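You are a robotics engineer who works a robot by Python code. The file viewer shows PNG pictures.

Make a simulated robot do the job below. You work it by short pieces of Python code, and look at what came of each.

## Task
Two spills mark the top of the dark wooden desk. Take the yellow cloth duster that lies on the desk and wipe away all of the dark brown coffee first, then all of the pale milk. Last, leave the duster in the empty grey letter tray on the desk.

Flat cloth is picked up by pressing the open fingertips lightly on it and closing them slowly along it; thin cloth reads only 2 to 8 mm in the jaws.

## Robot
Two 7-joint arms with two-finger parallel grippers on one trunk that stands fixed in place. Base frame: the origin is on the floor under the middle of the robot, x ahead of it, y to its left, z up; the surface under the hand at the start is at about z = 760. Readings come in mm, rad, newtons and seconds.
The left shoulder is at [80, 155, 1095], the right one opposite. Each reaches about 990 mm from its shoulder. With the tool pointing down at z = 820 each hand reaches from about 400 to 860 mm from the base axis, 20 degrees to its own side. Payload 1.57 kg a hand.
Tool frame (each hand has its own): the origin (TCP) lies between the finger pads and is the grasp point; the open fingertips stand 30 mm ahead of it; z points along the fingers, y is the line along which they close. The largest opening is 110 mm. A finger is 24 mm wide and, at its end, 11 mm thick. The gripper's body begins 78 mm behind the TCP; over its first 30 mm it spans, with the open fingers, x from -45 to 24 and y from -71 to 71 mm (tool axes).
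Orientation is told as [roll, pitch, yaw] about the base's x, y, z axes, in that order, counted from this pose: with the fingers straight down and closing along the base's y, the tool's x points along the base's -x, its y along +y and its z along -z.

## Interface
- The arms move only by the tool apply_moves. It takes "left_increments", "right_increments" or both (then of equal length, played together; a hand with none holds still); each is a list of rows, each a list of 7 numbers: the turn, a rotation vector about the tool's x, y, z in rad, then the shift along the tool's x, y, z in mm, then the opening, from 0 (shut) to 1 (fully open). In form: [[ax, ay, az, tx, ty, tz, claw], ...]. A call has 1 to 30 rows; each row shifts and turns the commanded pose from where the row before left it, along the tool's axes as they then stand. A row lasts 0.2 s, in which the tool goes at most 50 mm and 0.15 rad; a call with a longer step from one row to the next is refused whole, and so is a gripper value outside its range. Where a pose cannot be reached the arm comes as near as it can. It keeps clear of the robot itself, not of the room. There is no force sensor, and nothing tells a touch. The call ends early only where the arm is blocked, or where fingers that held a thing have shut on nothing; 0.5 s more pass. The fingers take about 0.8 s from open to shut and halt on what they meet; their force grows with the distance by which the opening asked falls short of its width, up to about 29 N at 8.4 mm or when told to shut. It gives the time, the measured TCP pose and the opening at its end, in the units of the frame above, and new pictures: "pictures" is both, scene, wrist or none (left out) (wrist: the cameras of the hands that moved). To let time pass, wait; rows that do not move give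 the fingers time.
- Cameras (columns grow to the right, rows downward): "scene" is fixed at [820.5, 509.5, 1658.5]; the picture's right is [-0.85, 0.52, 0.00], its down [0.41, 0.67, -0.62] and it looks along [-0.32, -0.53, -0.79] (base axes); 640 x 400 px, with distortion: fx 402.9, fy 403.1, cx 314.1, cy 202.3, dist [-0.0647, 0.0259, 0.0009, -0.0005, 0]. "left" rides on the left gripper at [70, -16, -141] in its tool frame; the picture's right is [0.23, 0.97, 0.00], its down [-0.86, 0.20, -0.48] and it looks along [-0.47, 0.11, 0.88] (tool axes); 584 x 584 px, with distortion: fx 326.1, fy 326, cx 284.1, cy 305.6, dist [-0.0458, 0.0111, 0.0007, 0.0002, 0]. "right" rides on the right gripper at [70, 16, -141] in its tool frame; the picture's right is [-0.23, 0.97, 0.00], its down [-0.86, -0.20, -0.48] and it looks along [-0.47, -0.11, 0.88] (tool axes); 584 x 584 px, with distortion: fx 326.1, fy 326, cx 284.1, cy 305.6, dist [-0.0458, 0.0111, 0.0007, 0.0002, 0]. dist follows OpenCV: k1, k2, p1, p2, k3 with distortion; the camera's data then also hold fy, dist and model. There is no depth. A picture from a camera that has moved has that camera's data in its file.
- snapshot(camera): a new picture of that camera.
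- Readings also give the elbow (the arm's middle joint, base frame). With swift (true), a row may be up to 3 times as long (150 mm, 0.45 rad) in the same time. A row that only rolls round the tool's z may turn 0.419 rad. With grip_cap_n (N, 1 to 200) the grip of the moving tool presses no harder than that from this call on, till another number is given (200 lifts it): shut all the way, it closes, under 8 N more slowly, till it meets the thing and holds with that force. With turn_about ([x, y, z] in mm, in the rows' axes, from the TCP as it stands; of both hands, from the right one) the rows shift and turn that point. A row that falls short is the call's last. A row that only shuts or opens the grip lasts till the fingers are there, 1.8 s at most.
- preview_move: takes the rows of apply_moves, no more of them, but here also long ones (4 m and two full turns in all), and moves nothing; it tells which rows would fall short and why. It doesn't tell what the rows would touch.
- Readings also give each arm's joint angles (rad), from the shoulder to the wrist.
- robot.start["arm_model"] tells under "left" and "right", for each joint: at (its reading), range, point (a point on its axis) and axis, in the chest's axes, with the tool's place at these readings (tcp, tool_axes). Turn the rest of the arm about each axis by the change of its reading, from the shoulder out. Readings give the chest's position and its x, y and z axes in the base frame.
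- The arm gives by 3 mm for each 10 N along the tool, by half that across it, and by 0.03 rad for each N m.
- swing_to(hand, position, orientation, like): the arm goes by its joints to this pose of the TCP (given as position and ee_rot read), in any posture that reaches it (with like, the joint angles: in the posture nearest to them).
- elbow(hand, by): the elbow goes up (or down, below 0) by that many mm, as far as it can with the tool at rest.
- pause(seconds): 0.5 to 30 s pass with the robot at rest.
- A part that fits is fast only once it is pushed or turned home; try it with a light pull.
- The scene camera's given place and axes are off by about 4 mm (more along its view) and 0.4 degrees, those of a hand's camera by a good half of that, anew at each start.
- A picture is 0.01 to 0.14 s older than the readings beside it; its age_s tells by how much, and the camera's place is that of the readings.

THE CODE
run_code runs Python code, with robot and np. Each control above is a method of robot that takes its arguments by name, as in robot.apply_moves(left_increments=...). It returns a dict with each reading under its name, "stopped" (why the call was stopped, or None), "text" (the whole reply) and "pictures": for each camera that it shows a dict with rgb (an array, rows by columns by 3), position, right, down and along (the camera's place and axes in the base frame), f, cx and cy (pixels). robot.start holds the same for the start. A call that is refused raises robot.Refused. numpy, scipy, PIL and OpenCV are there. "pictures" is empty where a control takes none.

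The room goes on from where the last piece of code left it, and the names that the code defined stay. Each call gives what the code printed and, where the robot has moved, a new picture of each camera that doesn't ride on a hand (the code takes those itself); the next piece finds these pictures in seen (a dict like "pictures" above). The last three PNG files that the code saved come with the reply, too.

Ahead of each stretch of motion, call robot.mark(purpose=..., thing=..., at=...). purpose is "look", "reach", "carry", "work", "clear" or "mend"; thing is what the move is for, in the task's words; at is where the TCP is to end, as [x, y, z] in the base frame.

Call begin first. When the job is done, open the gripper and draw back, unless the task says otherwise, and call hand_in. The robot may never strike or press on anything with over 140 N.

Request:
begin()

```text
The code runs in /workdir/runs/start0.
clock: 0.0
left_position: [602.4, 242.0, 1086.1]
left_ee_rot: [0.001, 0.0, -0.001]
left_finger_gap: 109.9
left_joint angles: [0.061, 0.391, -0.045, 1.581, -0.155, 1.154, -0.042]
left_elbow: [266.0, 224.9, 1435.0]
right_position: [567.8, -311.6, 1092.0]
right_ee_rot: [0.001, 0.0, 0.0]
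right_finger_gap: 109.8
right_joint angles: [0.236, 0.323, 0.002, 1.637, -0.171, 1.148, -0.166]
right_elbow: [237.0, -248.4, 1443.4]
chest position: [83.9, -0.9, 1094.4]
chest axes: [[1.0, 0.0, -0.0032], [0.0, 1.0, 0.0002], [0.0032, -0.0002, 1.0]]
at 0 s; pictures: scene
```

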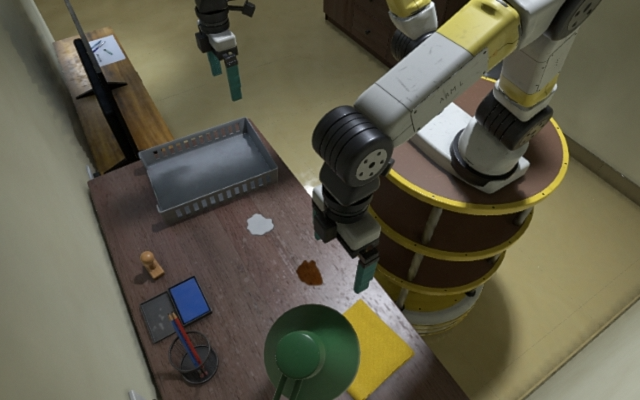

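```python
from PIL import Image
import cv2
print(robot.start.keys())
print(robot.start['text'])
print(robot.start['arm_model'])
P={}
for c in ['scene','left','right']:
    r=robot.snapshot(camera=c)
    P[c]=r['pictures'][c]
    print({k:v for k,v in P[c].items() if k!='rgb'})
    im=Image.fromarray(P[c]['rgb']); im.resize((im.width*2,im.height*2),Image.LANCZOS).save(c+'.png')
```

```text
dict_keys(['stopped', 'text', 'clock', 'left_position', 'left_ee_rot', 'left_finger_gap', 'left_joint angles', 'left_elbow', 'right_position', 'right_ee_rot', 'right_finger_gap', 'right_joint angles', 'right_elbow', 'chest position', 'chest axes', 'pictures', 'arm_model'])
clock: 0.0
left_position: [602.4, 242.0, 1086.1]
left_ee_rot: [0.001, 0.0, -0.001]
left_finger_gap: 109.9
left_joint angles: [0.061, 0.391, -0.045, 1.581, -0.155, 1.154, -0.042]
left_elbow: [266.0, 224.9, 1435.0]
right_position: [567.8, -311.6, 1092.0]
right_ee_rot: [0.001, 0.0, 0.0]
right_finger_gap: 109.8
right_joint angles: [0.236, 0.323, 0.002, 1.637, -0.171, 1.148, -0.166]
right_elbow: [237.0, -248.4, 1443.4]
chest position: [83.9, -0.9, 1094.4]
chest axes: [[1.0, 0.0, -0.0032], [0.0, 1.0, 0.0002], [0.0032, -0.0002, 1.0]]
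{'left': {'at': [0.06091, 0.39165, -0.04555, 1.58162, -0.15499, 1.15419, -0.04119], 'range': [[-2.25147, 2.25147], [-1.46608, 2.05949], [-2.56563, 2.56563], [0.03491, 2.56563], [-2.86234, 2.86234], [-2.00713, 2.00713], [-3.00197, 3.00197]], 'point': [[-3.1, 131.2, -147.7], [-3.6, 155.2, 0.4], [40.9, 175.2, 107.4], [180.2, 223.5, 342.2], [297.1, 234.3, 332.7], [513.7, 243.2, 238.2], [514.1, 243.2, 168.2]], 'axis': [[-0.0032, 0.1595, 0.9872], [-0.0603, 0.9854, -0.1594], [-0.3781, -0.1703, -0.91], [-0.1023, 0.9846, -0.1418], [-0.916, -0.0377, 0.3994], [-0.0412, 0.9992, -0.0003], [-0.0057, 0.0001, 1.0]], 'slides': [False, False, False, False, False, False, False], 'tcp': [515.1, 243.1, -4.8], 'tool_axes': [[-1.0, 0.0, -0.0057], [0.0, 1.0, -0.0001], [0.0057, -0.0001, -1.0]]}, 'right': {'at': [0.2351, 0.32236, 0.0014, 1.6366, -0.17069, 1.14843, -0.16668], 'range': [[-2.25147, 2.25147], [-1.46608, 2.05949], [-2.56563, 2.56563], [0.03491, 2.56563], [-2.86234, 2.86234], [-2.00713, 2.00713], [-3.00197, 3.00197]], 'point': [[-3.1, -131.0, -147.7], [-3.6, -154.8, 0.4], [32.3, -181.2, 109.3], [151.7, -249.0, 350.2], [266.2, -274.9, 339.8], [479.4, -310.6, 244.1], [479.8, -310.7, 174.1]], 'axis': [[0.0032, 0.1592, -0.9872], [0.2323, 0.9601, 0.1555], [0.3051, -0.2238, 0.9256], [0.2311, 0.9603, 0.156], [0.9018, -0.1513, -0.4048], [0.1657, 0.9862, 0.0007], [0.0056, -0.0003, -1.0]], 'slides': [False, False, False, False, False, False, False], 'tcp': [480.8, -310.7, 1.1], 'tool_axes': [[-1.0, -0.0001, -0.0056], [-0.0001, 1.0, -0.0003], [0.0056, -0.0003, -1.0]]}}
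{'position': array([ 820.5,  509.5, 1658.5]), 'right': array([-0.8524,  0.5229,  0.    ]), 'down': array([ 0.4119,  0.6714, -0.616 ]), 'along': array([-0.3221, -0.5251, -0.7877]), 'f': 402.9, 'cx': 314.1, 'cy': 202.3, 'fy': 403.1, 'dist': array([-0.0647,  0.0259,  0.0009, -0.0005,  0.    ]), 'model': 'radial', 'age_s': 0.096}
{'position': array([ 531.2,  226.4, 1227. ]), 'right': array([-0.2285,  0.9736,  0.0016]), 'down': array([0.8551, 0.1999, 0.4784]), 'along': array([ 0.4654,  0.1106, -0.8781]), 'f': 326.1, 'cx': 284.1, 'cy': 305.6, 'fy': 326.0, 'dist': array([-0.0458,  0.0111,  0.0007,  0.0002,  0.    ]), 'model': 'radial', 'age_s': 0.049}
{'position': array([ 497.7, -293.6, 1233.1]), 'right': array([2.275e-01, 9.738e-01, 5.000e-04]), 'down': array([ 0.8552, -0.2   ,  0.4781]), 'along': array([ 0.4657, -0.1083, -0.8783]), 'f': 326.1, 'cx': 284.1, 'cy': 305.6, 'fy': 326.0, 'dist': array([-0.0458,  0.0111,  0.0007,  0.0002,  0.    ]), 'model': 'radial', 'age_s': 0.05}
at 0 s; pictures: scene.png, left.png, right.png
```

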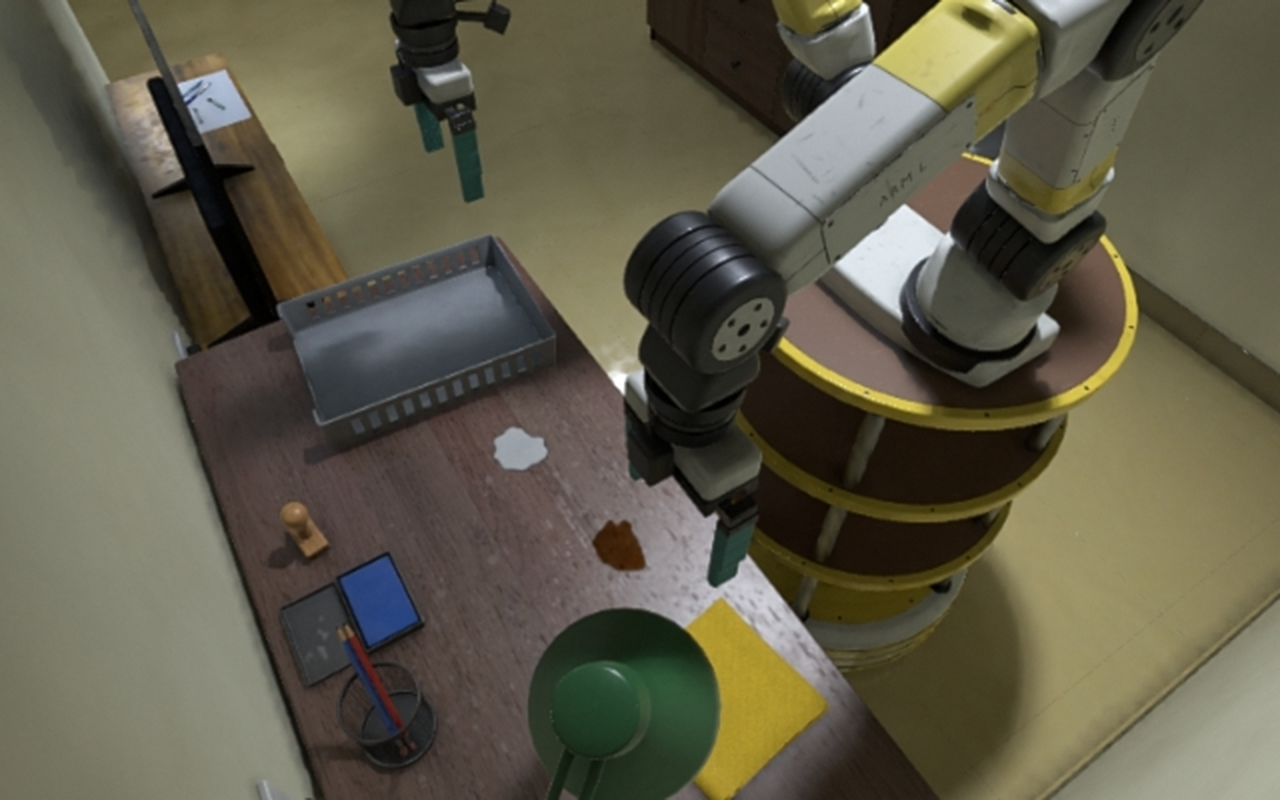

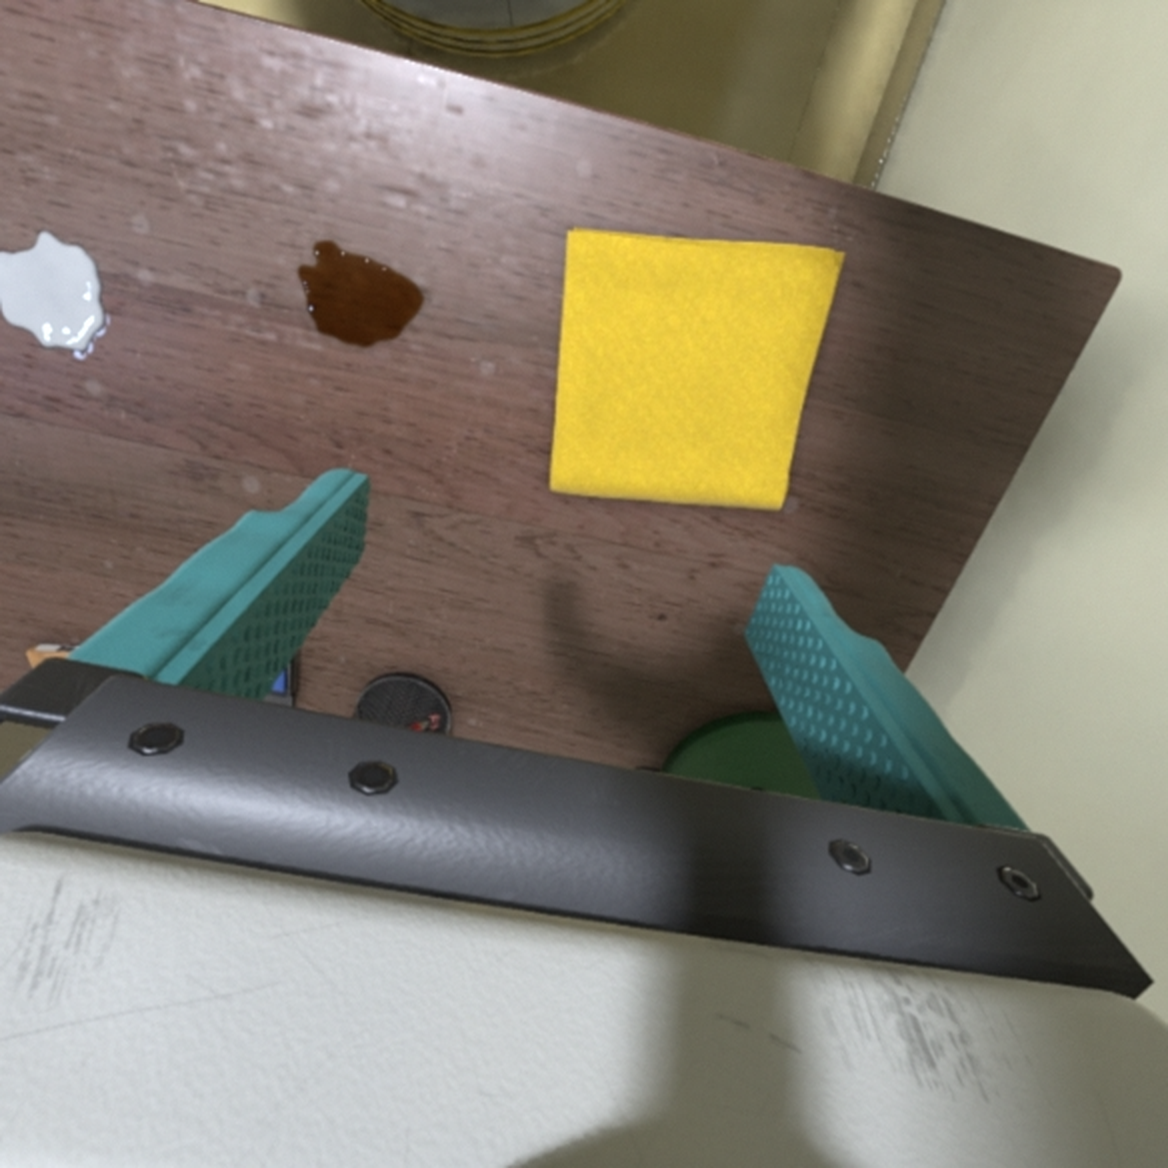

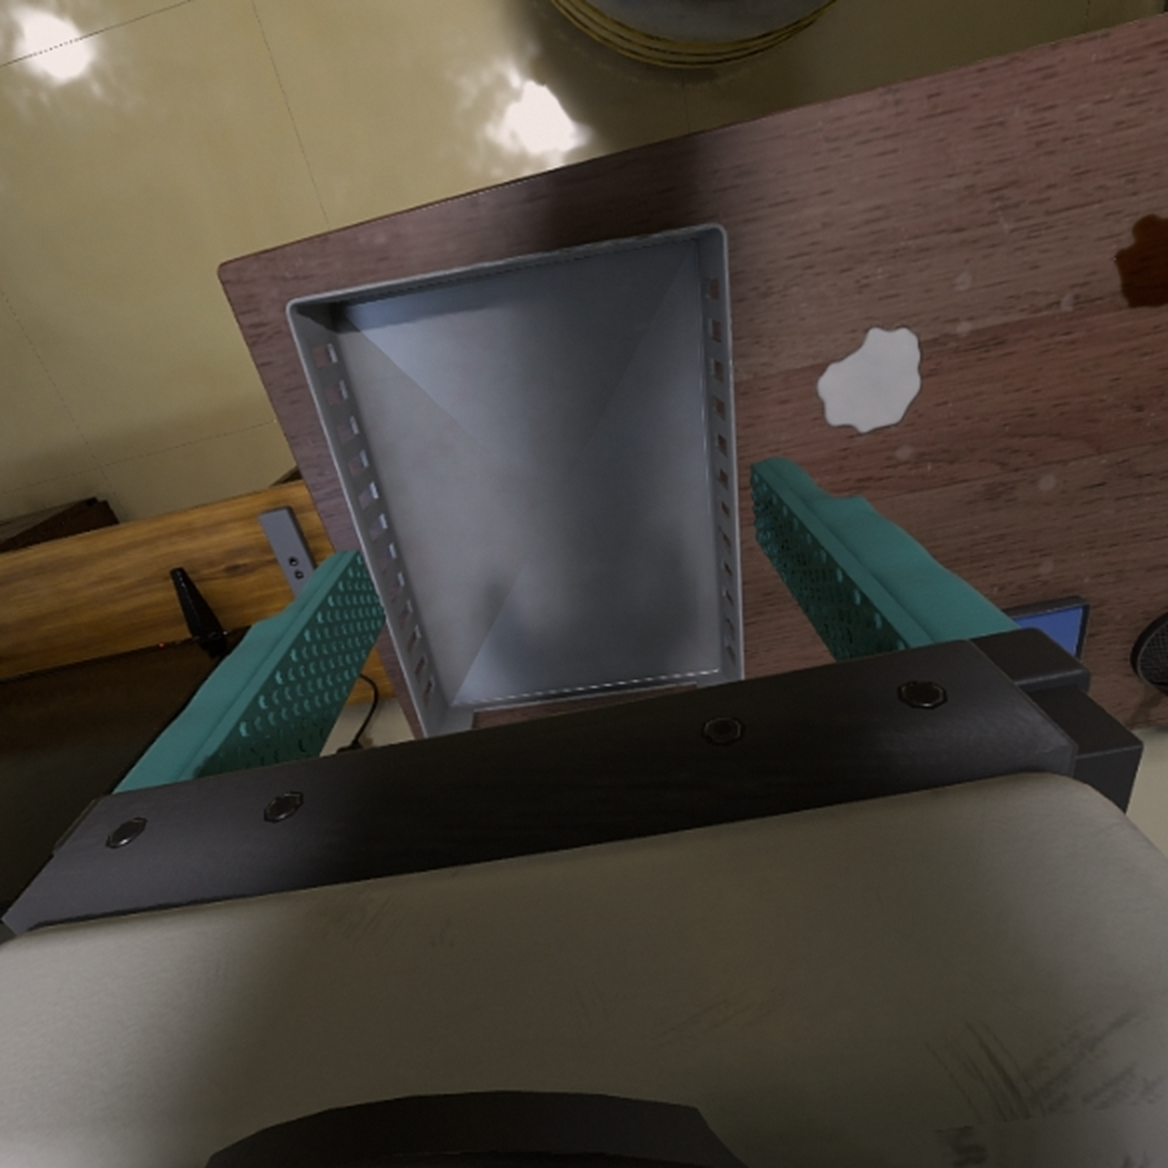

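```python
def ray(p,u,v):
    K=np.array([[p['f'],0,p['cx']],[0,p['fy'],p['cy']],[0,0,1]])
    x,y=cv2.undistortPoints(np.array([[[u,v]]],float),K,np.array(p['dist']))[0,0]
    d=x*np.array(p['right'])+y*np.array(p['down'])+np.array(p['along'])
    return np.array(p['position'],float),d/np.linalg.norm(d)
def onz(p,u,v,z=760):
    o,d=ray(p,u,v); return o+d*(z-o[2])/d[2]
def proj(p,X):
    K=np.array([[p['f'],0,p['cx']],[0,p['fy'],p['cy']],[0,0,1]])
    X=np.atleast_2d(np.array(X,float))-np.array(p['position'])
    R=np.array([p['right'],p['down'],p['along']])
    uv,_=cv2.projectPoints((X@R.T).reshape(-1,1,3),np.zeros(3),np.zeros(3),K,np.array(p['dist']))
    return uv.reshape(-1,2)
def tri(*obs):
    A=np.zeros((3,3));b=np.zeros(3);rs=[]
    for p,u,v in obs:
        o,d=ray(p,u,v);M=np.eye(3)-np.outer(d,d);A+=M;b+=M@o;rs.append((o,M))
    X=np.linalg.solve(A,b)
    return X.round(1),[round(float(np.linalg.norm(M@(X-o))),1) for o,M in rs]
np.set_printoptions(suppress=True,precision=3)
S,L,R=P['scene'],P['left'],P['right']
h=lambda a:(a-0.5)/2
print('duster c1',tri((S,h(723),h(598)),(L,h(569),h(230))))
print('duster c2',tri((S,h(828),h(706)),(L,h(844),h(253))))
print('coffee',tri((S,h(620),h(546)),(L,h(360),h(295))))
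print('milk',tri((S,h(520),h(449)),(L,h(52),h(292)),(R,h(872),h(382))))
print('desk corner', onz(R,h(219),h(267)), onz(L,h(1122),h(270)))
print('tray c',tri((S,h(494),h(236)),(R,h(289),h(303))),tri((S,h(555),h(336)),(R,h(725),h(226))))
for n,(u,v) in dict(d1=(569,230),d2=(844,253),d3=(783,509),d4=(551,490),cof=(360,295),milk=(52,292),pen=(405,712),lampb=(740,712)).items():
    print(n,onz(L,h(u),h(v)))
for n,(u,v) in dict(cof=(620,546),milk=(520,449),pen=(398,735),stamp=(312,540),pad1=(390,553),pad2=(425,625),desk1=(177,365),t=(326,445)).items():
    print('S',n,onz(S,h(u),h(v)))
for z in (900,1000,1050,1100,1150,1200,1250):
    print(z,onz(S,h(597),h(708),z),onz(S,h(528),h(708),z),onz(S,h(720),h(708),z),onz(S,h(625),h(608),z))
Image.fromarray(S['rgb'][260:400,220:460]).resize((1440,840),Image.LANCZOS).save('a.png')
Image.fromarray(L['rgb'][90:280,250:440]).resize((1140,1140),Image.LANCZOS).save('b.png')
Image.fromarray(L['rgb'][280:450,250:520]).resize((1350,850),Image.LANCZOS).save('c.png')
```

```text
duster c1 (array([514.3, 223.2, 772.5]), [0.1, 0.1])
duster c2 (array([489. , 389.1, 776.2]), [3.0, 3.0])
coffee (array([580.3,  99.5, 767.1]), [1.3, 1.3])
milk (array([ 619.6, -102.3,  759.8]), [1.0, 2.4, 1.5])
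desk corner [ 446.506 -516.096  760.   ] [448.38  579.086 760.   ]
tray c (array([ 479.9, -458.3,  814.8]), [0.3, 0.3]) (array([ 501.3, -206.5,  823.6]), [1.8, 1.8])
d1 [513.742 223.205 760.   ]
d2 [484.835 396.606 760.   ]
d3 [655.748 422.68  760.   ]
d4 [681.625 248.954 760.   ]
cof [580.462  98.803 760.   ]
milk [ 621.973 -102.13   760.   ]
pen [911.325 166.121 760.   ]
lampb [843.269 457.71  760.   ]
S cof [578.898  94.892 760.   ]
S milk [ 618.599 -102.203  760.   ]
S pen [903.252 166.348 760.   ]
S stamp [ 907.102 -114.499  760.   ]
S pad1 [828.635 -45.781 760.   ]
S pad2 [828.201  64.647 760.   ]
S desk1 [ 990.782 -509.447  760.   ]
S t [ 843.849 -247.777  760.   ]
900 [722.145 292.881 900.   ] [776.96  259.485 900.   ] [624.754 352.884 900.   ] [648.264 221.658 900.   ]
1000 [ 735.112  321.44  1000.   ] [ 782.7    292.446 1000.   ] [ 650.561  373.532 1000.   ] [ 670.972  259.606 1000.   ]
1050 [ 741.596  335.719 1050.   ] [ 785.57   308.927 1050.   ] [ 663.464  383.856 1050.   ] [ 682.325  278.581 1050.   ]
1100 [ 748.079  349.999 1100.   ] [ 788.44   325.408 1100.   ] [ 676.368  394.18  1100.   ] [ 693.679  297.555 1100.   ]
1150 [ 754.563  364.278 1150.   ] [ 791.311  341.889 1150.   ] [ 689.271  404.504 1150.   ] [ 705.033  316.53  1150.   ]
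1200 [ 761.046  378.558 1200.   ] [ 794.181  358.37  1200.   ] [ 702.175  414.828 1200.   ] [ 716.387  335.504 1200.   ]
1250 [ 767.53   392.837 1250.   ] [ 797.051  374.851 1250.   ] [ 715.078  425.152 1250.   ] [ 727.74   354.479 1250.   ]
at 0 s; pictures: a.png, b.png, c.png
```

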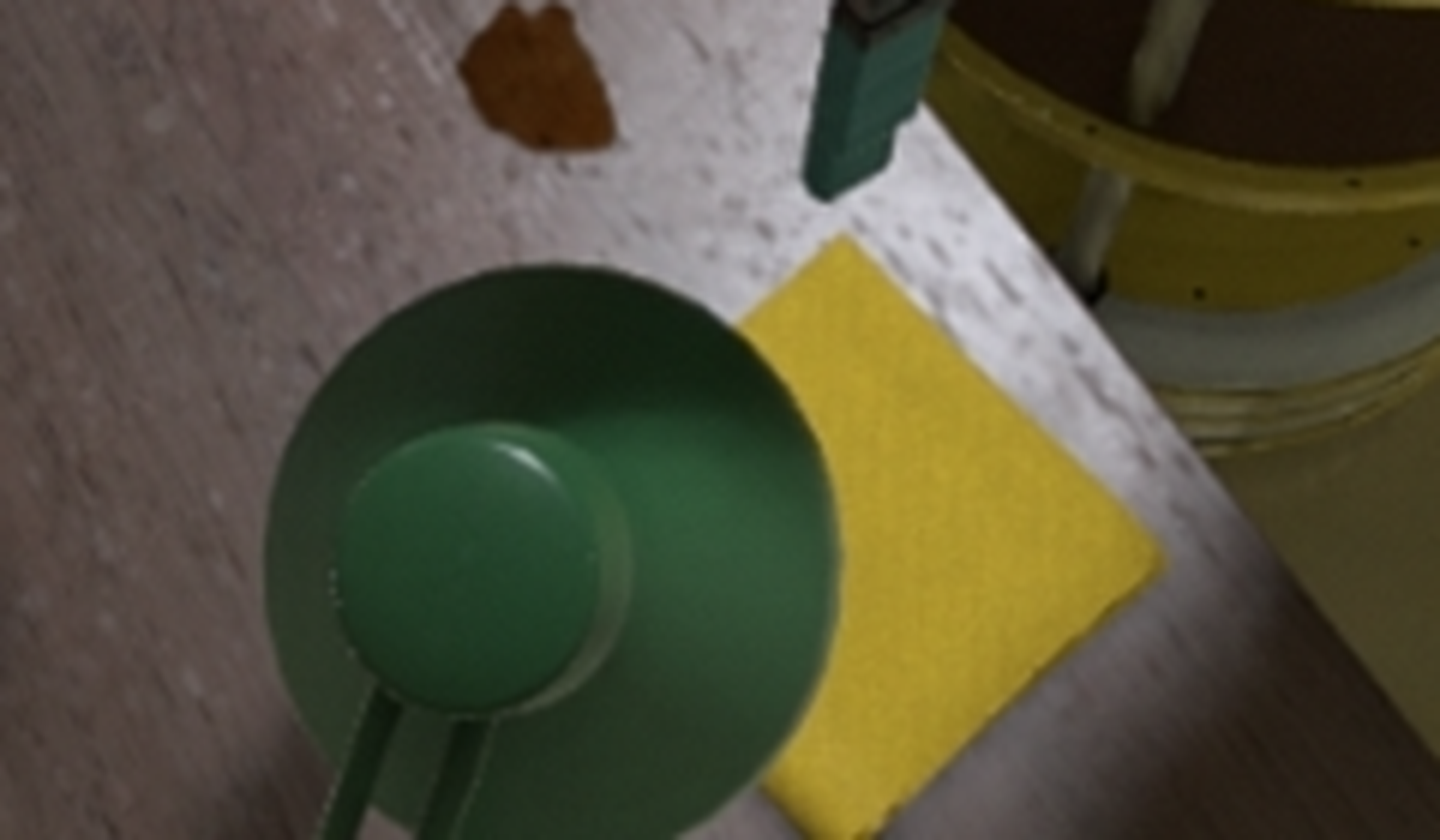

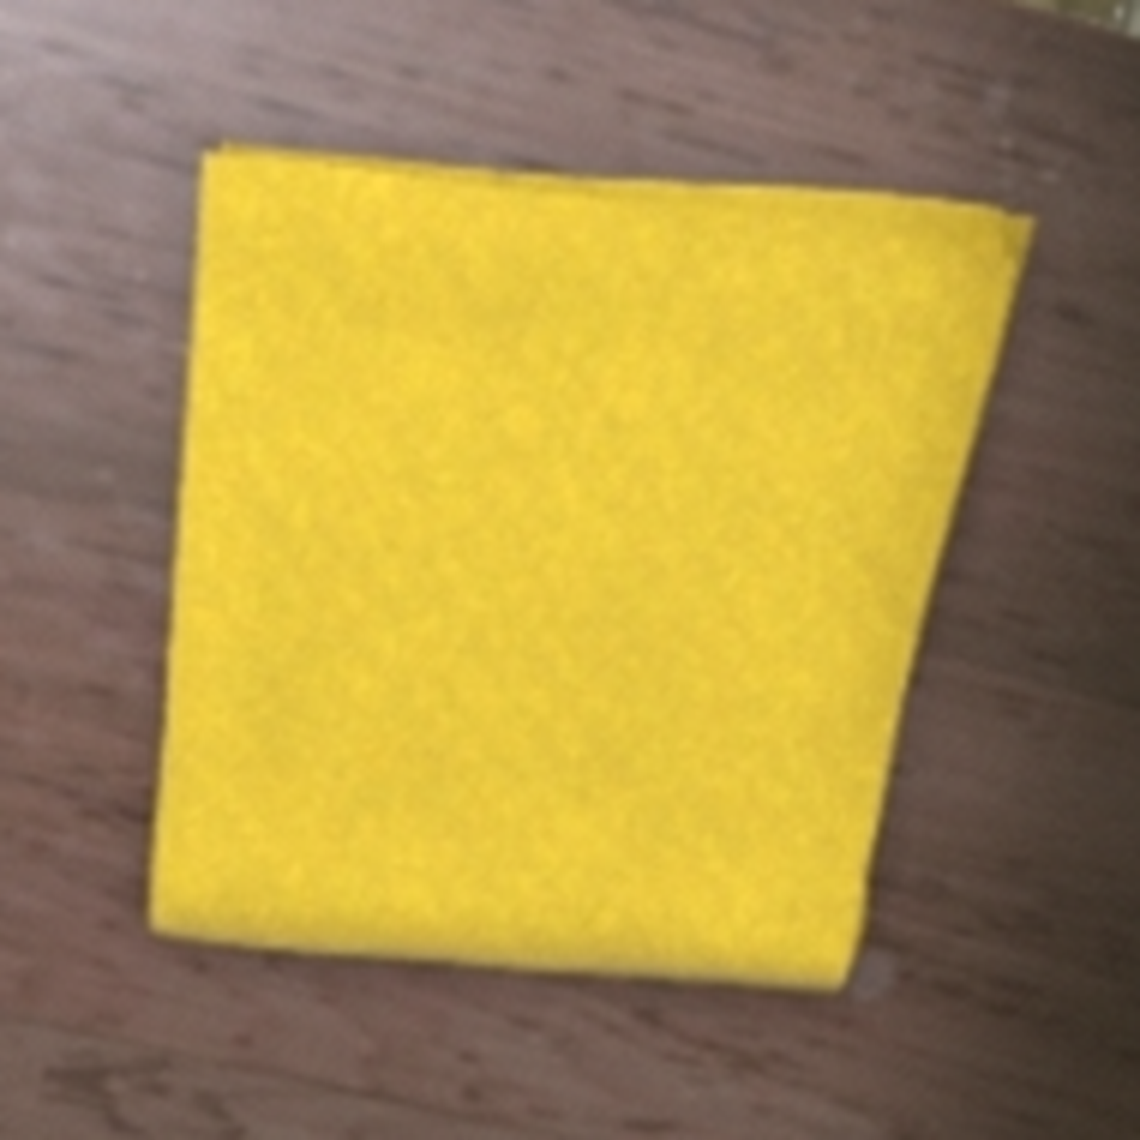

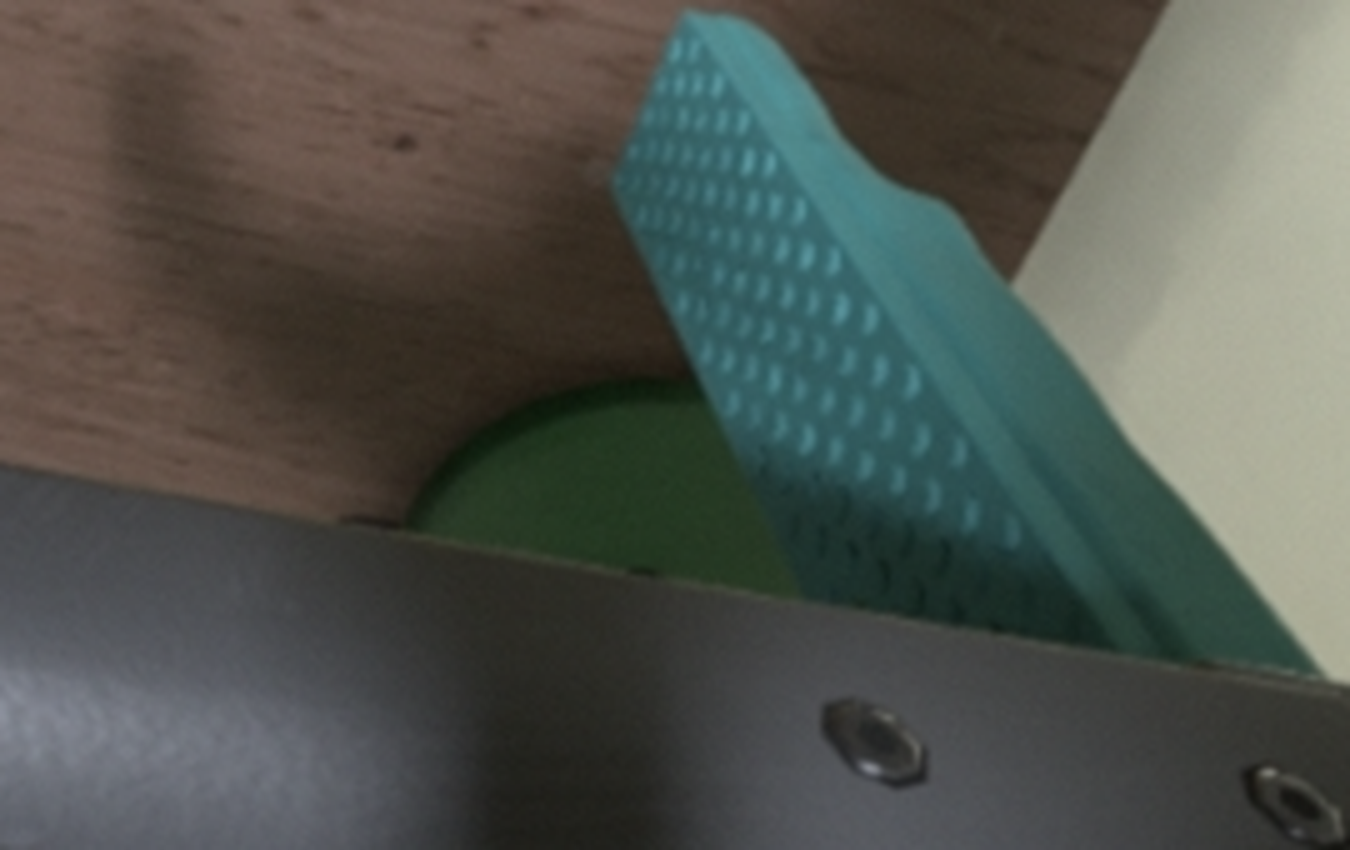

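```python
pts=np.array([(265,560),(285,445),(345,355),(440,288),(560,263),(680,290),(770,360),(825,450),(842,555),(825,670),(765,780),(680,835),(330,790),(280,670)],float)
uv=np.c_[220+(pts[:,0]+.5)/6-.5,260+(pts[:,1]+.5)/6-.5]
im=cv2.resize(L['rgb'],None,fx=2,fy=2,interpolation=cv2.INTER_CUBIC)
for z,col in [(1000,(255,0,0)),(1030,(255,255,0)),(1060,(0,255,255)),(1090,(255,0,255)),(1120,(0,0,255))]:
    X=np.array([onz(S,u,v,z) for u,v in uv])
    A=np.c_[2*X[:,:2],np.ones(len(X))];s=np.linalg.lstsq(A,(X[:,:2]**2).sum(1),rcond=None)[0]
    r=np.sqrt(s[2]+s[0]**2+s[1]**2)
    print(z,s[:2],r,(np.linalg.norm(X[:,:2]-s[:2],axis=1)-r).round(1))
    for q in proj(L,X): cv2.circle(im,(int(q[0]*2),int(q[1]*2)),3,col,-1)
Image.fromarray(im).save('a.png')
g=np.array([(408,530),(435,475),(490,420),(560,388),(630,377),(690,380)],float)
guv=np.c_[250+(g[:,0]+.5)/5-.5,280+(g[:,1]+.5)/5-.5]
X=np.array([onz(L,u,v,760) for u,v in guv]);print(X)
A=np.c_[2*X[:,:2],np.ones(len(X))];s=np.linalg.lstsq(A,(X[:,:2]**2).sum(1),rcond=None)[0]
print(s[:2],np.sqrt(s[2]+s[0]**2+s[1]**2))
def ortho(p,z=760,x0=420,x1=1020,y0=-550,y1=620,s=1.2):
    ys=np.arange(y1,y0,-1/s);xs=np.arange(x1,x0,-1/s)
    Y,X=np.meshgrid(ys,xs);W=np.stack([X,Y,np.full_like(X,z)],-1).reshape(-1,3)
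    uv=proj(p,W).astype(np.float32)
    d=(W-p['position']);c=(d@p['along'])/np.linalg.norm(d,axis=1)
    uv[c<0.55]=-10
    uv=uv.reshape(*X.shape,2)
    return cv2.remap(p['rgb'],uv[...,0],uv[...,1],cv2.INTER_CUBIC)
Image.fromarray(ortho(S)).save('b.png');Image.fromarray(ortho(L)).save('c.png')
```

```text
1000 [713.889 328.238] 80.19089177284087 [-2.6 -1.  -0.4  0.6  1.4  1.6  0.3 -0.5 -2.  -1.3  1.1  0.   4.2 -1.6]
1030 [718.746 336.496] 76.53754818409993 [-2.5 -1.  -0.4  0.6  1.3  1.5  0.3 -0.5 -1.9 -1.3  1.   0.   4.  -1.5]
1060 [723.603 344.754] 72.88420459536125 [-2.4 -0.9 -0.4  0.5  1.3  1.5  0.3 -0.4 -1.8 -1.2  1.   0.   3.8 -1.4]
1090 [728.46  353.012] 69.23086100661764 [-2.3 -0.9 -0.4  0.5  1.2  1.4  0.3 -0.4 -1.8 -1.1  0.9  0.   3.6 -1.3]
1120 [733.317 361.27 ] 65.57751741787982 [-2.1 -0.8 -0.4  0.5  1.1  1.3  0.3 -0.4 -1.7 -1.1  0.9  0.   3.4 -1.3]
[[926.107 411.249 760.   ]
 [898.132 413.    760.   ]
 [869.053 424.621 760.   ]
 [849.615 444.523 760.   ]
 [839.341 467.382 760.   ]
 [835.766 488.991 760.   ]]
[914.469 489.239] 78.58817860536645
at 0 s; pictures: a.png, b.png, c.png
```

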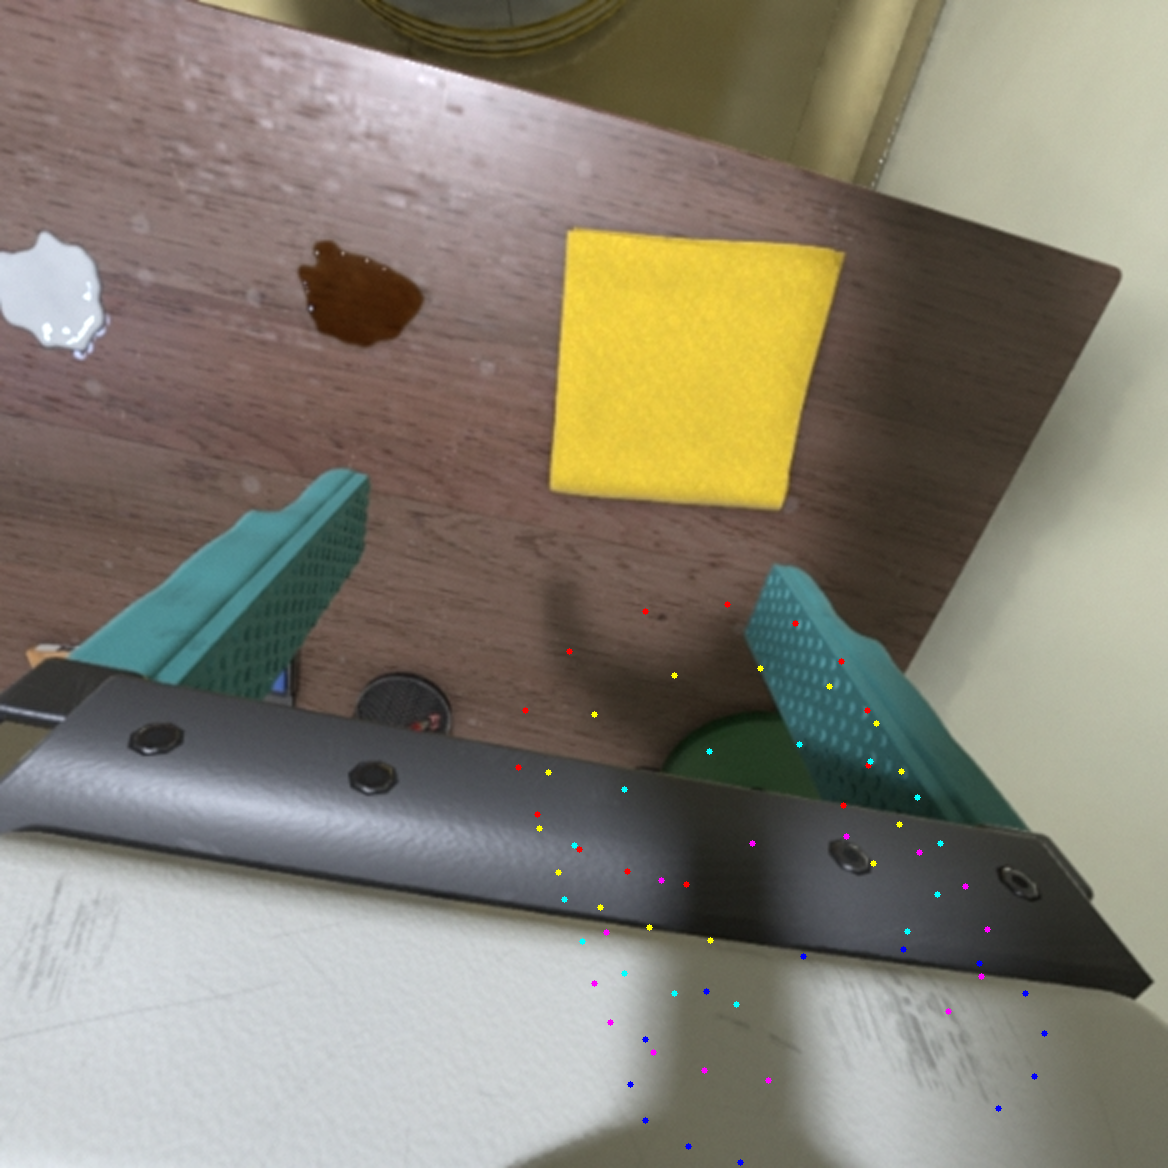

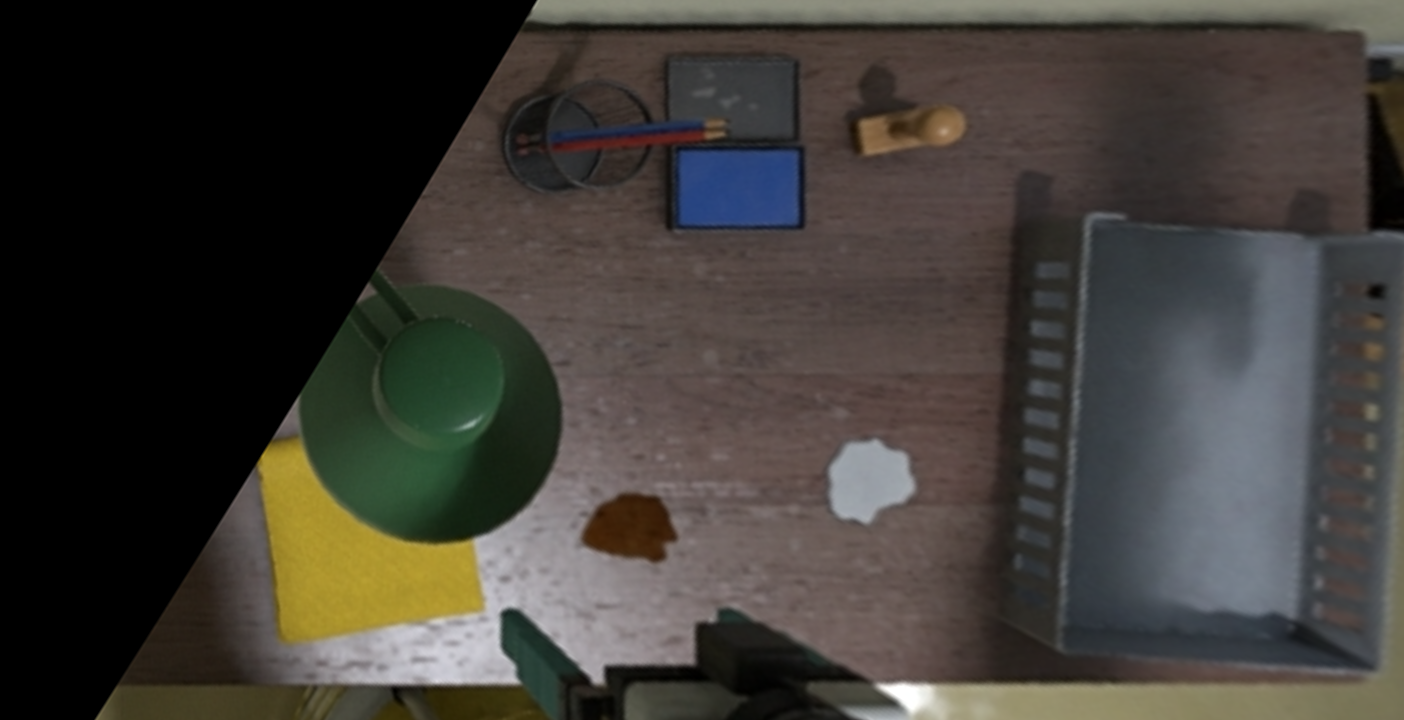

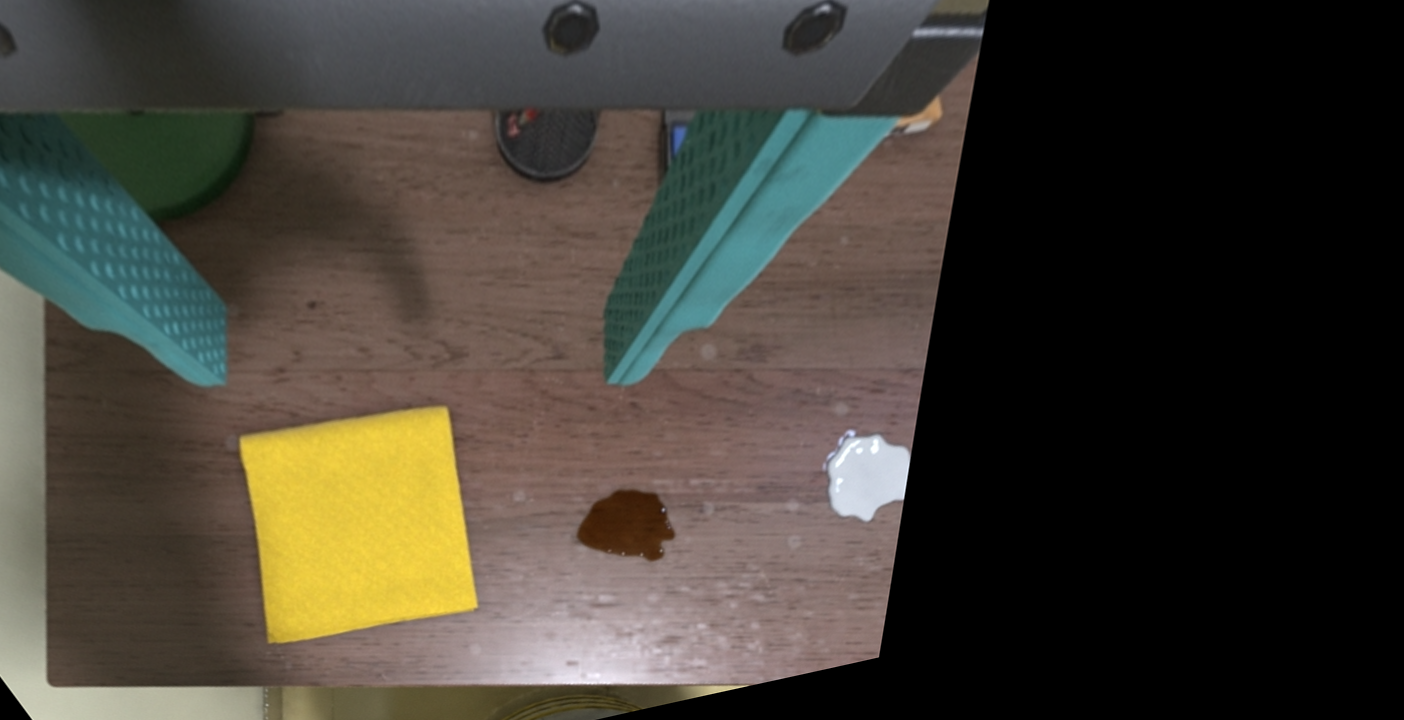

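```python
from scipy.spatial.transform import Rotation as Rot
from scipy.interpolate import CubicSpline, PchipInterpolator
def hp(a):
    g=cv2.cvtColor(a,cv2.COLOR_RGB2GRAY).astype(np.float32);g=np.log(g+10)
    return cv2.GaussianBlur(g,(0,0),1.5)-cv2.GaussianBlur(g,(0,0),8)
for z in range(752,772,2):
    a=hp(ortho(L,z,470,690,-120,85,2));b=hp(ortho(R,z,470,690,-120,85,2))
    m=cv2.matchTemplate(a,b[30:-30,30:-30],cv2.TM_CCOEFF_NORMED);_,mx,_,loc=cv2.minMaxLoc(m)
    print(z,round(mx,2),(np.array(loc)-30)/2)
def ext(p,x0,x1,y0,y1,f):
    o=ortho(p,760,x0,x1,y0,y1,2).astype(int);m=f(o).astype(np.uint8)
    n,lab,st,c=cv2.connectedComponentsWithStats(m);k=1+np.argmax(st[1:,4]);r,cc=np.nonzero(lab==k)
    print('x',x1-r.max()/2,x1-r.min()/2,'y',y1-cc.max()/2,y1-cc.min()/2,'area',len(r)/4)
ext(L,520,640,30,170,lambda o:o[...,2]<50)
ext(R,560,690,-170,-40,lambda o:o[...,2]>120)
for n,(u,v,z) in dict(a=(289,303,820),b=(725,226,820),c=(742,678,820),a0=(340,308,763),b0=(697,240,763),c0=(718,671,763),d0=(452,706,763)).items(): print(n,onz(R,h(u),h(v),z))
for n,(u,v,z) in dict(a=(494,236,820),b=(555,336,820),c=(320,425,820),d=(278,304,820)).items(): print('S',n,onz(S,h(u),h(v),z))
R0=np.diag([-1.,1,-1])
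def RM(rpy): return Rot.from_euler('xyz',rpy).as_matrix()@R0
cmd={'p':np.array(robot.start['left_position'],float),'R':RM(robot.start['left_ee_rot']),'g':1.0}
def rows_for(poses):
    p,Rm=cmd['p'].copy(),cmd['R'].copy();rows=[]
    for q,rpy,g in poses:
        Rn=RM(rpy);q=np.array(q,float)
        rows.append([*Rot.from_matrix(Rm.T@Rn).as_rotvec(),*(Rm.T@(q-p)),float(np.clip(g,0,1))]);p,Rm=q,Rn
    return [[float(v) for v in r] for r in rows]
def go(poses,pictures='both',**k):
    rows=rows_for(poses)
    if pictures: k['pictures']=pictures
    r=robot.apply_moves(left_increments=rows,**k)
    cmd.update(p=np.array(poses[-1][0],float),R=RM(poses[-1][1]),g=poses[-1][2])
    print('cmd',cmd['p'],'| meas',r['left_position'],r['left_ee_rot'],'gap',r['left_finger_gap'],'t',r['clock'],'stopped',r['stopped'])
    return r
def curve(ctrl,n,rpy1,g1):
    # Bezier from the commanded pose, eased in and out
    C=np.array([cmd['p']]+list(ctrl),float);rpy0=Rot.from_matrix(cmd['R']@R0).as_euler('xyz');g0=cmd['g']
    from math import comb
    t=np.linspace(0,1,400);N=len(C)-1
    B=sum(comb(N,i)*(t**i*(1-t)**(N-i))[:,None]*C[i] for i in range(N+1))
    s=np.r_[0,np.cumsum(np.linalg.norm(np.diff(B,axis=0),axis=1))];s/=s[-1]
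    out=[]
    for i in range(1,n+1):
        e=0.5-0.5*np.cos(np.pi*i/n)
        out.append((np.array([np.interp(e,s,B[:,j]) for j in range(3)]),rpy0+(np.array(rpy1)-rpy0)*e,g0+(g1-g0)*e))
    return out
yaw=np.radians(9)
path=curve([(575,245,930),(580,320,930),(580,320,830)],11,[0,0,yaw],0.78)
for q in path: print(q[0])
print(robot.preview_move(left_increments=rows_for(path))['text'])
print(robot.preview_move(left_increments=rows_for([((580,320,790),[0,0,yaw],1),((580,100,790),[0,0,0],1),((620,-130,790),[0,0,0],1),((620,-130,990),[0,0,0],1),((660,-345,990),[0,0,-0.1],1),((660,-345,820),[0,0,-0.1],1)]))['text'])
```

```text
752 0.71 [ 9. -3.]
754 0.71 [ 6.5 -3. ]
756 0.7 [ 4.5 -3. ]
758 0.68 [ 2.5 -3. ]
760 0.68 [ 0.  -3.5]
762 0.69 [-2.5 -3.5]
764 0.68 [-4.5 -3.5]
766 0.65 [-7.  -3.5]
768 0.63 [-9. -4.]
770 0.59 [-11.  -4.]
x 553.5 612.0 y 59.0 139.0 area 3283.0
x 582.5 651.5 y -140.5 -70.5 area 3561.0
a [ 480.42  -456.443  820.   ]
b [ 499.72  -205.108  820.   ]
c [ 803.295 -228.39   820.   ]
a0 [ 489.109 -447.014  763.   ]
b0 [ 503.919 -211.27   763.   ]
c0 [ 833.316 -238.995  763.   ]
d0 [ 816.582 -474.84   763.   ]
S a [ 481.708 -452.157  820.   ]
S b [ 501.675 -210.048  820.   ]
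S c [ 838.722 -232.464  820.   ]
S d [ 821.702 -484.358  820.   ]
[ 601.445  242.136 1080.646]
[ 598.685  242.909 1064.735]
[ 594.455  245.432 1039.735]
[ 589.376  251.549 1007.992]
[584.466 263.38  972.957]
[581.033 281.2   938.566]
[579.723 300.26  906.489]
[579.726 313.332 876.531]
[579.927 318.706 851.653]
[579.995 319.921 835.538]
[580. 320. 830.]
every row is in reach
left hand would fall short: row 5, 6 (row 5: the arm would meet the other arm; short by 94.0 mm and 0.035 rad; no clear posture reaches the last pose from here; it does with the tool turned by [-0.052, -0.524, 0.0] rad about the base axes)
at 0 s; pictures: scene
```

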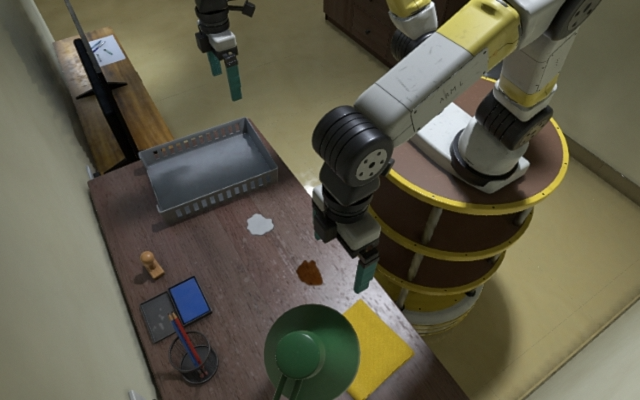

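```python
robot.mark(purpose='reach',thing='yellow cloth duster',at=[580,320,791])
r=go(path)
def sv(p,name,s=2,crop=None):
    a=p['rgb'] if isinstance(p,dict) else p
    if crop: a=a[crop[1]:crop[3],crop[0]:crop[2]]
    im=Image.fromarray(a);im.resize((int(im.width*s),int(im.height*s)),Image.LANCZOS).save(name)
L1=r['pictures']['left'];sv(L1,'a.png')
print(r['text'])
```

```text
cmd [580. 320. 830.] | meas [579.6, 320.2, 830.4] [-0.006, 0.001, 0.155] gap 86.0 t 3.2 stopped None
clock: 3.2
left_position: [579.6, 320.2, 830.4]
left_ee_rot: [-0.006, 0.001, 0.155]
left_finger_gap: 86.0
left_joint angles: [0.246, 0.73, -0.11, 1.796, -0.136, 0.571, -0.059]
left_elbow: [361.4, 271.5, 1349.5]
right_position: [567.9, -311.5, 1091.8]
right_ee_rot: [0.001, 0.002, 0.0]
right_finger_gap: 109.8
right_joint angles: [0.236, 0.323, 0.002, 1.635, -0.171, 1.148, -0.168]
right_elbow: [235.8, -248.6, 1443.8]
left joints allow a turn about the tool's z of: [3.665, -4.014]
chest position: [84.0, -0.6, 1094.4]
chest axes: [[1.0, 0.0, -0.0034], [0.0, 1.0, -0.0001], [0.0034, 0.0001, 1.0]]
at 3 s; pictures: scene, a.png
```

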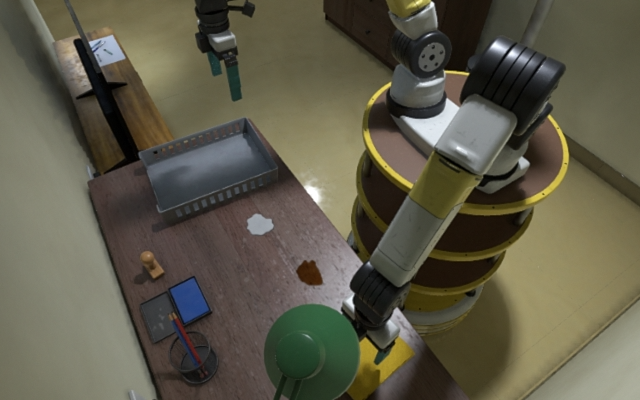

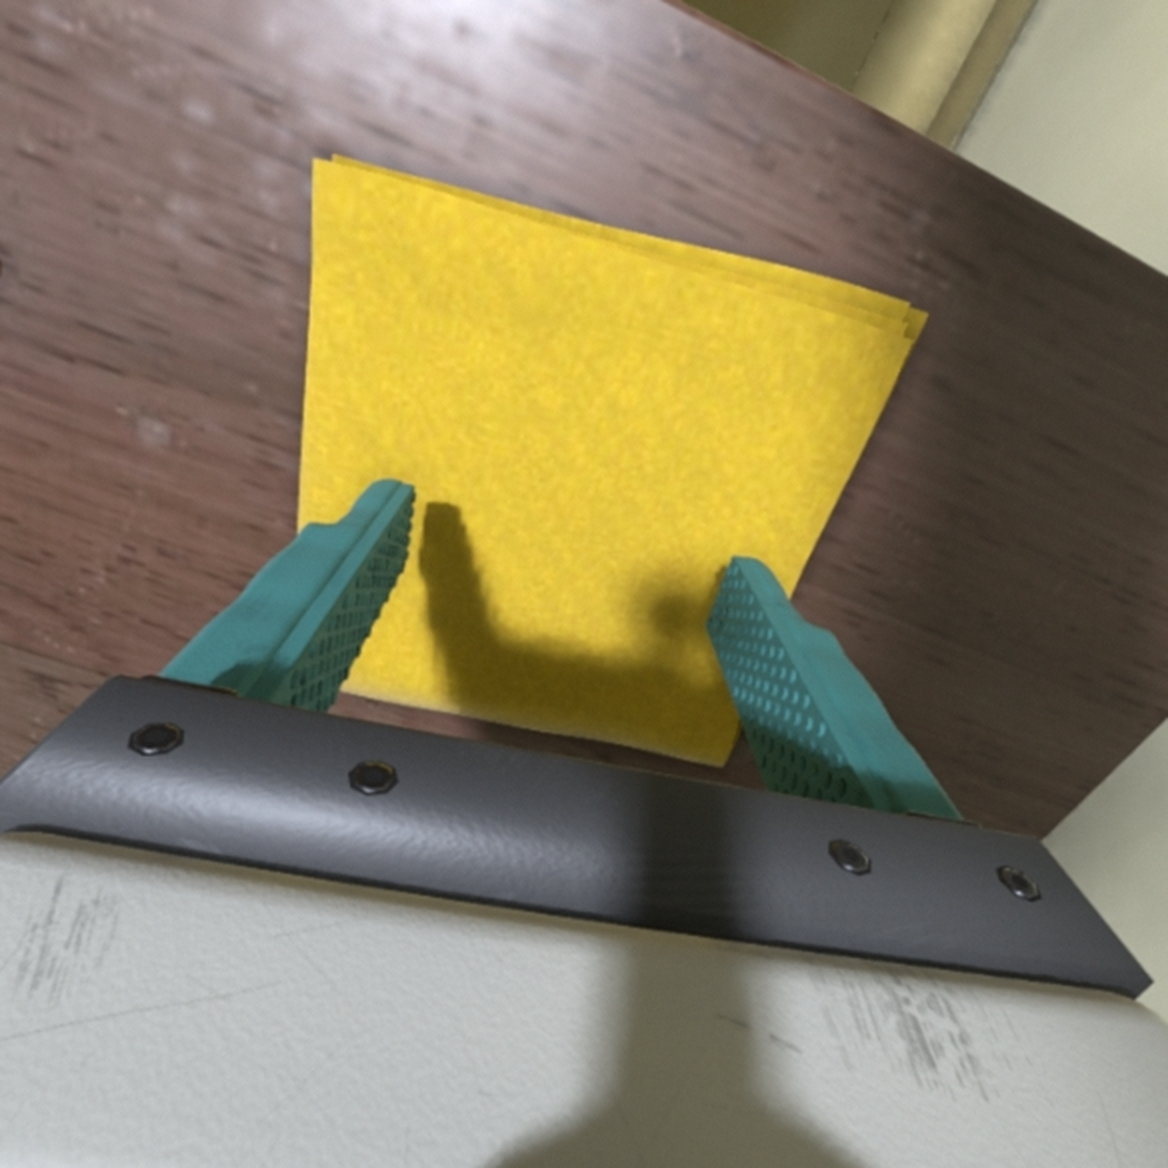

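```python
b6=lambda u,v:(250+(u+.5)/6-.5,90+(v+.5)/6-.5)
print('top c',tri((L,*b6(203,152)),(L1,h(313),h(158))))
print('low c',tri((L,*b6(223,142)),(L1,h(333),h(154))))
print('r c',tri((L,*b6(1036,217)),(L1,h(929),h(314))))
print('far c',tri((L,*b6(845,991)),(L1,h(725),h(767))))
print('spot',tri((L,h(487),h(368)),(L1,h(153),h(431))))
for nm,box in [('desk',(470,640,140,215)),('cloth',(515,575,250,380))]:
  for z in range(754,780,2):
    a=hp(ortho(L,z,*box,2));b=hp(ortho(L1,z,*box,2))
    m=cv2.matchTemplate(a,b[20:-20,20:-20],cv2.TM_CCOEFF_NORMED);_,mx,_,loc=cv2.minMaxLoc(m)
    print(nm,z,round(mx,2),(np.array(loc)-20)/2)
```

```text
top c (array([513.4, 222.2, 771.2]), [1.1, 1.1])
low c (array([510.7, 225.7, 768. ]), [1.1, 1.1])
r c (array([484. , 393.8, 768.2]), [1.0, 1.0])
far c (array([653.5, 417.5, 771.4]), [0.6, 0.6])
spot (array([605.2, 187.3, 764. ]), [1.5, 1.5])
desk 754 0.15 [-6.  -0.5]
desk 756 0.16 [-5.  -0.5]
desk 758 0.17 [-4. -1.]
desk 760 0.17 [-3.  -1.5]
desk 762 0.18 [-2.5 -2. ]
desk 764 0.19 [-1.5 -2. ]
desk 766 0.19 [-0.5 -2.5]
desk 768 0.2 [ 0.5 -3. ]
desk 770 0.19 [ 1.5 -3.5]
desk 772 0.18 [ 2.  -3.5]
desk 774 0.17 [ 3.5 -4. ]
desk 776 0.15 [ 5.5 -4.5]
desk 778 0.15 [ 6.5 -5. ]
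cloth 754 0.69 [-2.  -0.5]
cloth 756 0.73 [-1.5 -0.5]
cloth 758 0.77 [-1.5 -1. ]
cloth 760 0.8 [-1. -1.]
cloth 762 0.84 [-1.  -1.5]
cloth 764 0.87 [-1.  -1.5]
cloth 766 0.9 [-0.5 -2. ]
cloth 768 0.92 [-0.5 -2. ]
cloth 770 0.93 [-0.5 -2.5]
cloth 772 0.92 [ 0.  -2.5]
cloth 774 0.92 [ 0. -3.]
cloth 776 0.89 [ 0.  -3.5]
cloth 778 0.84 [ 0.  -3.5]
at 3 s; pictures: none, as the robot has not moved
```

```python
r=go([((580,319,z),[0,0,yaw],0.78) for z in (820,808,799,794,791.5)])
L2=r['pictures']['left'];sv(L2,'a.png')
```

```text
cmd [580.  319.  791.5] | meas [576.9, 319.4, 794.7] [-0.002, -0.002, 0.155] gap 86.1 t 4.7 stopped None
at 5 s; pictures: scene, a.png
```

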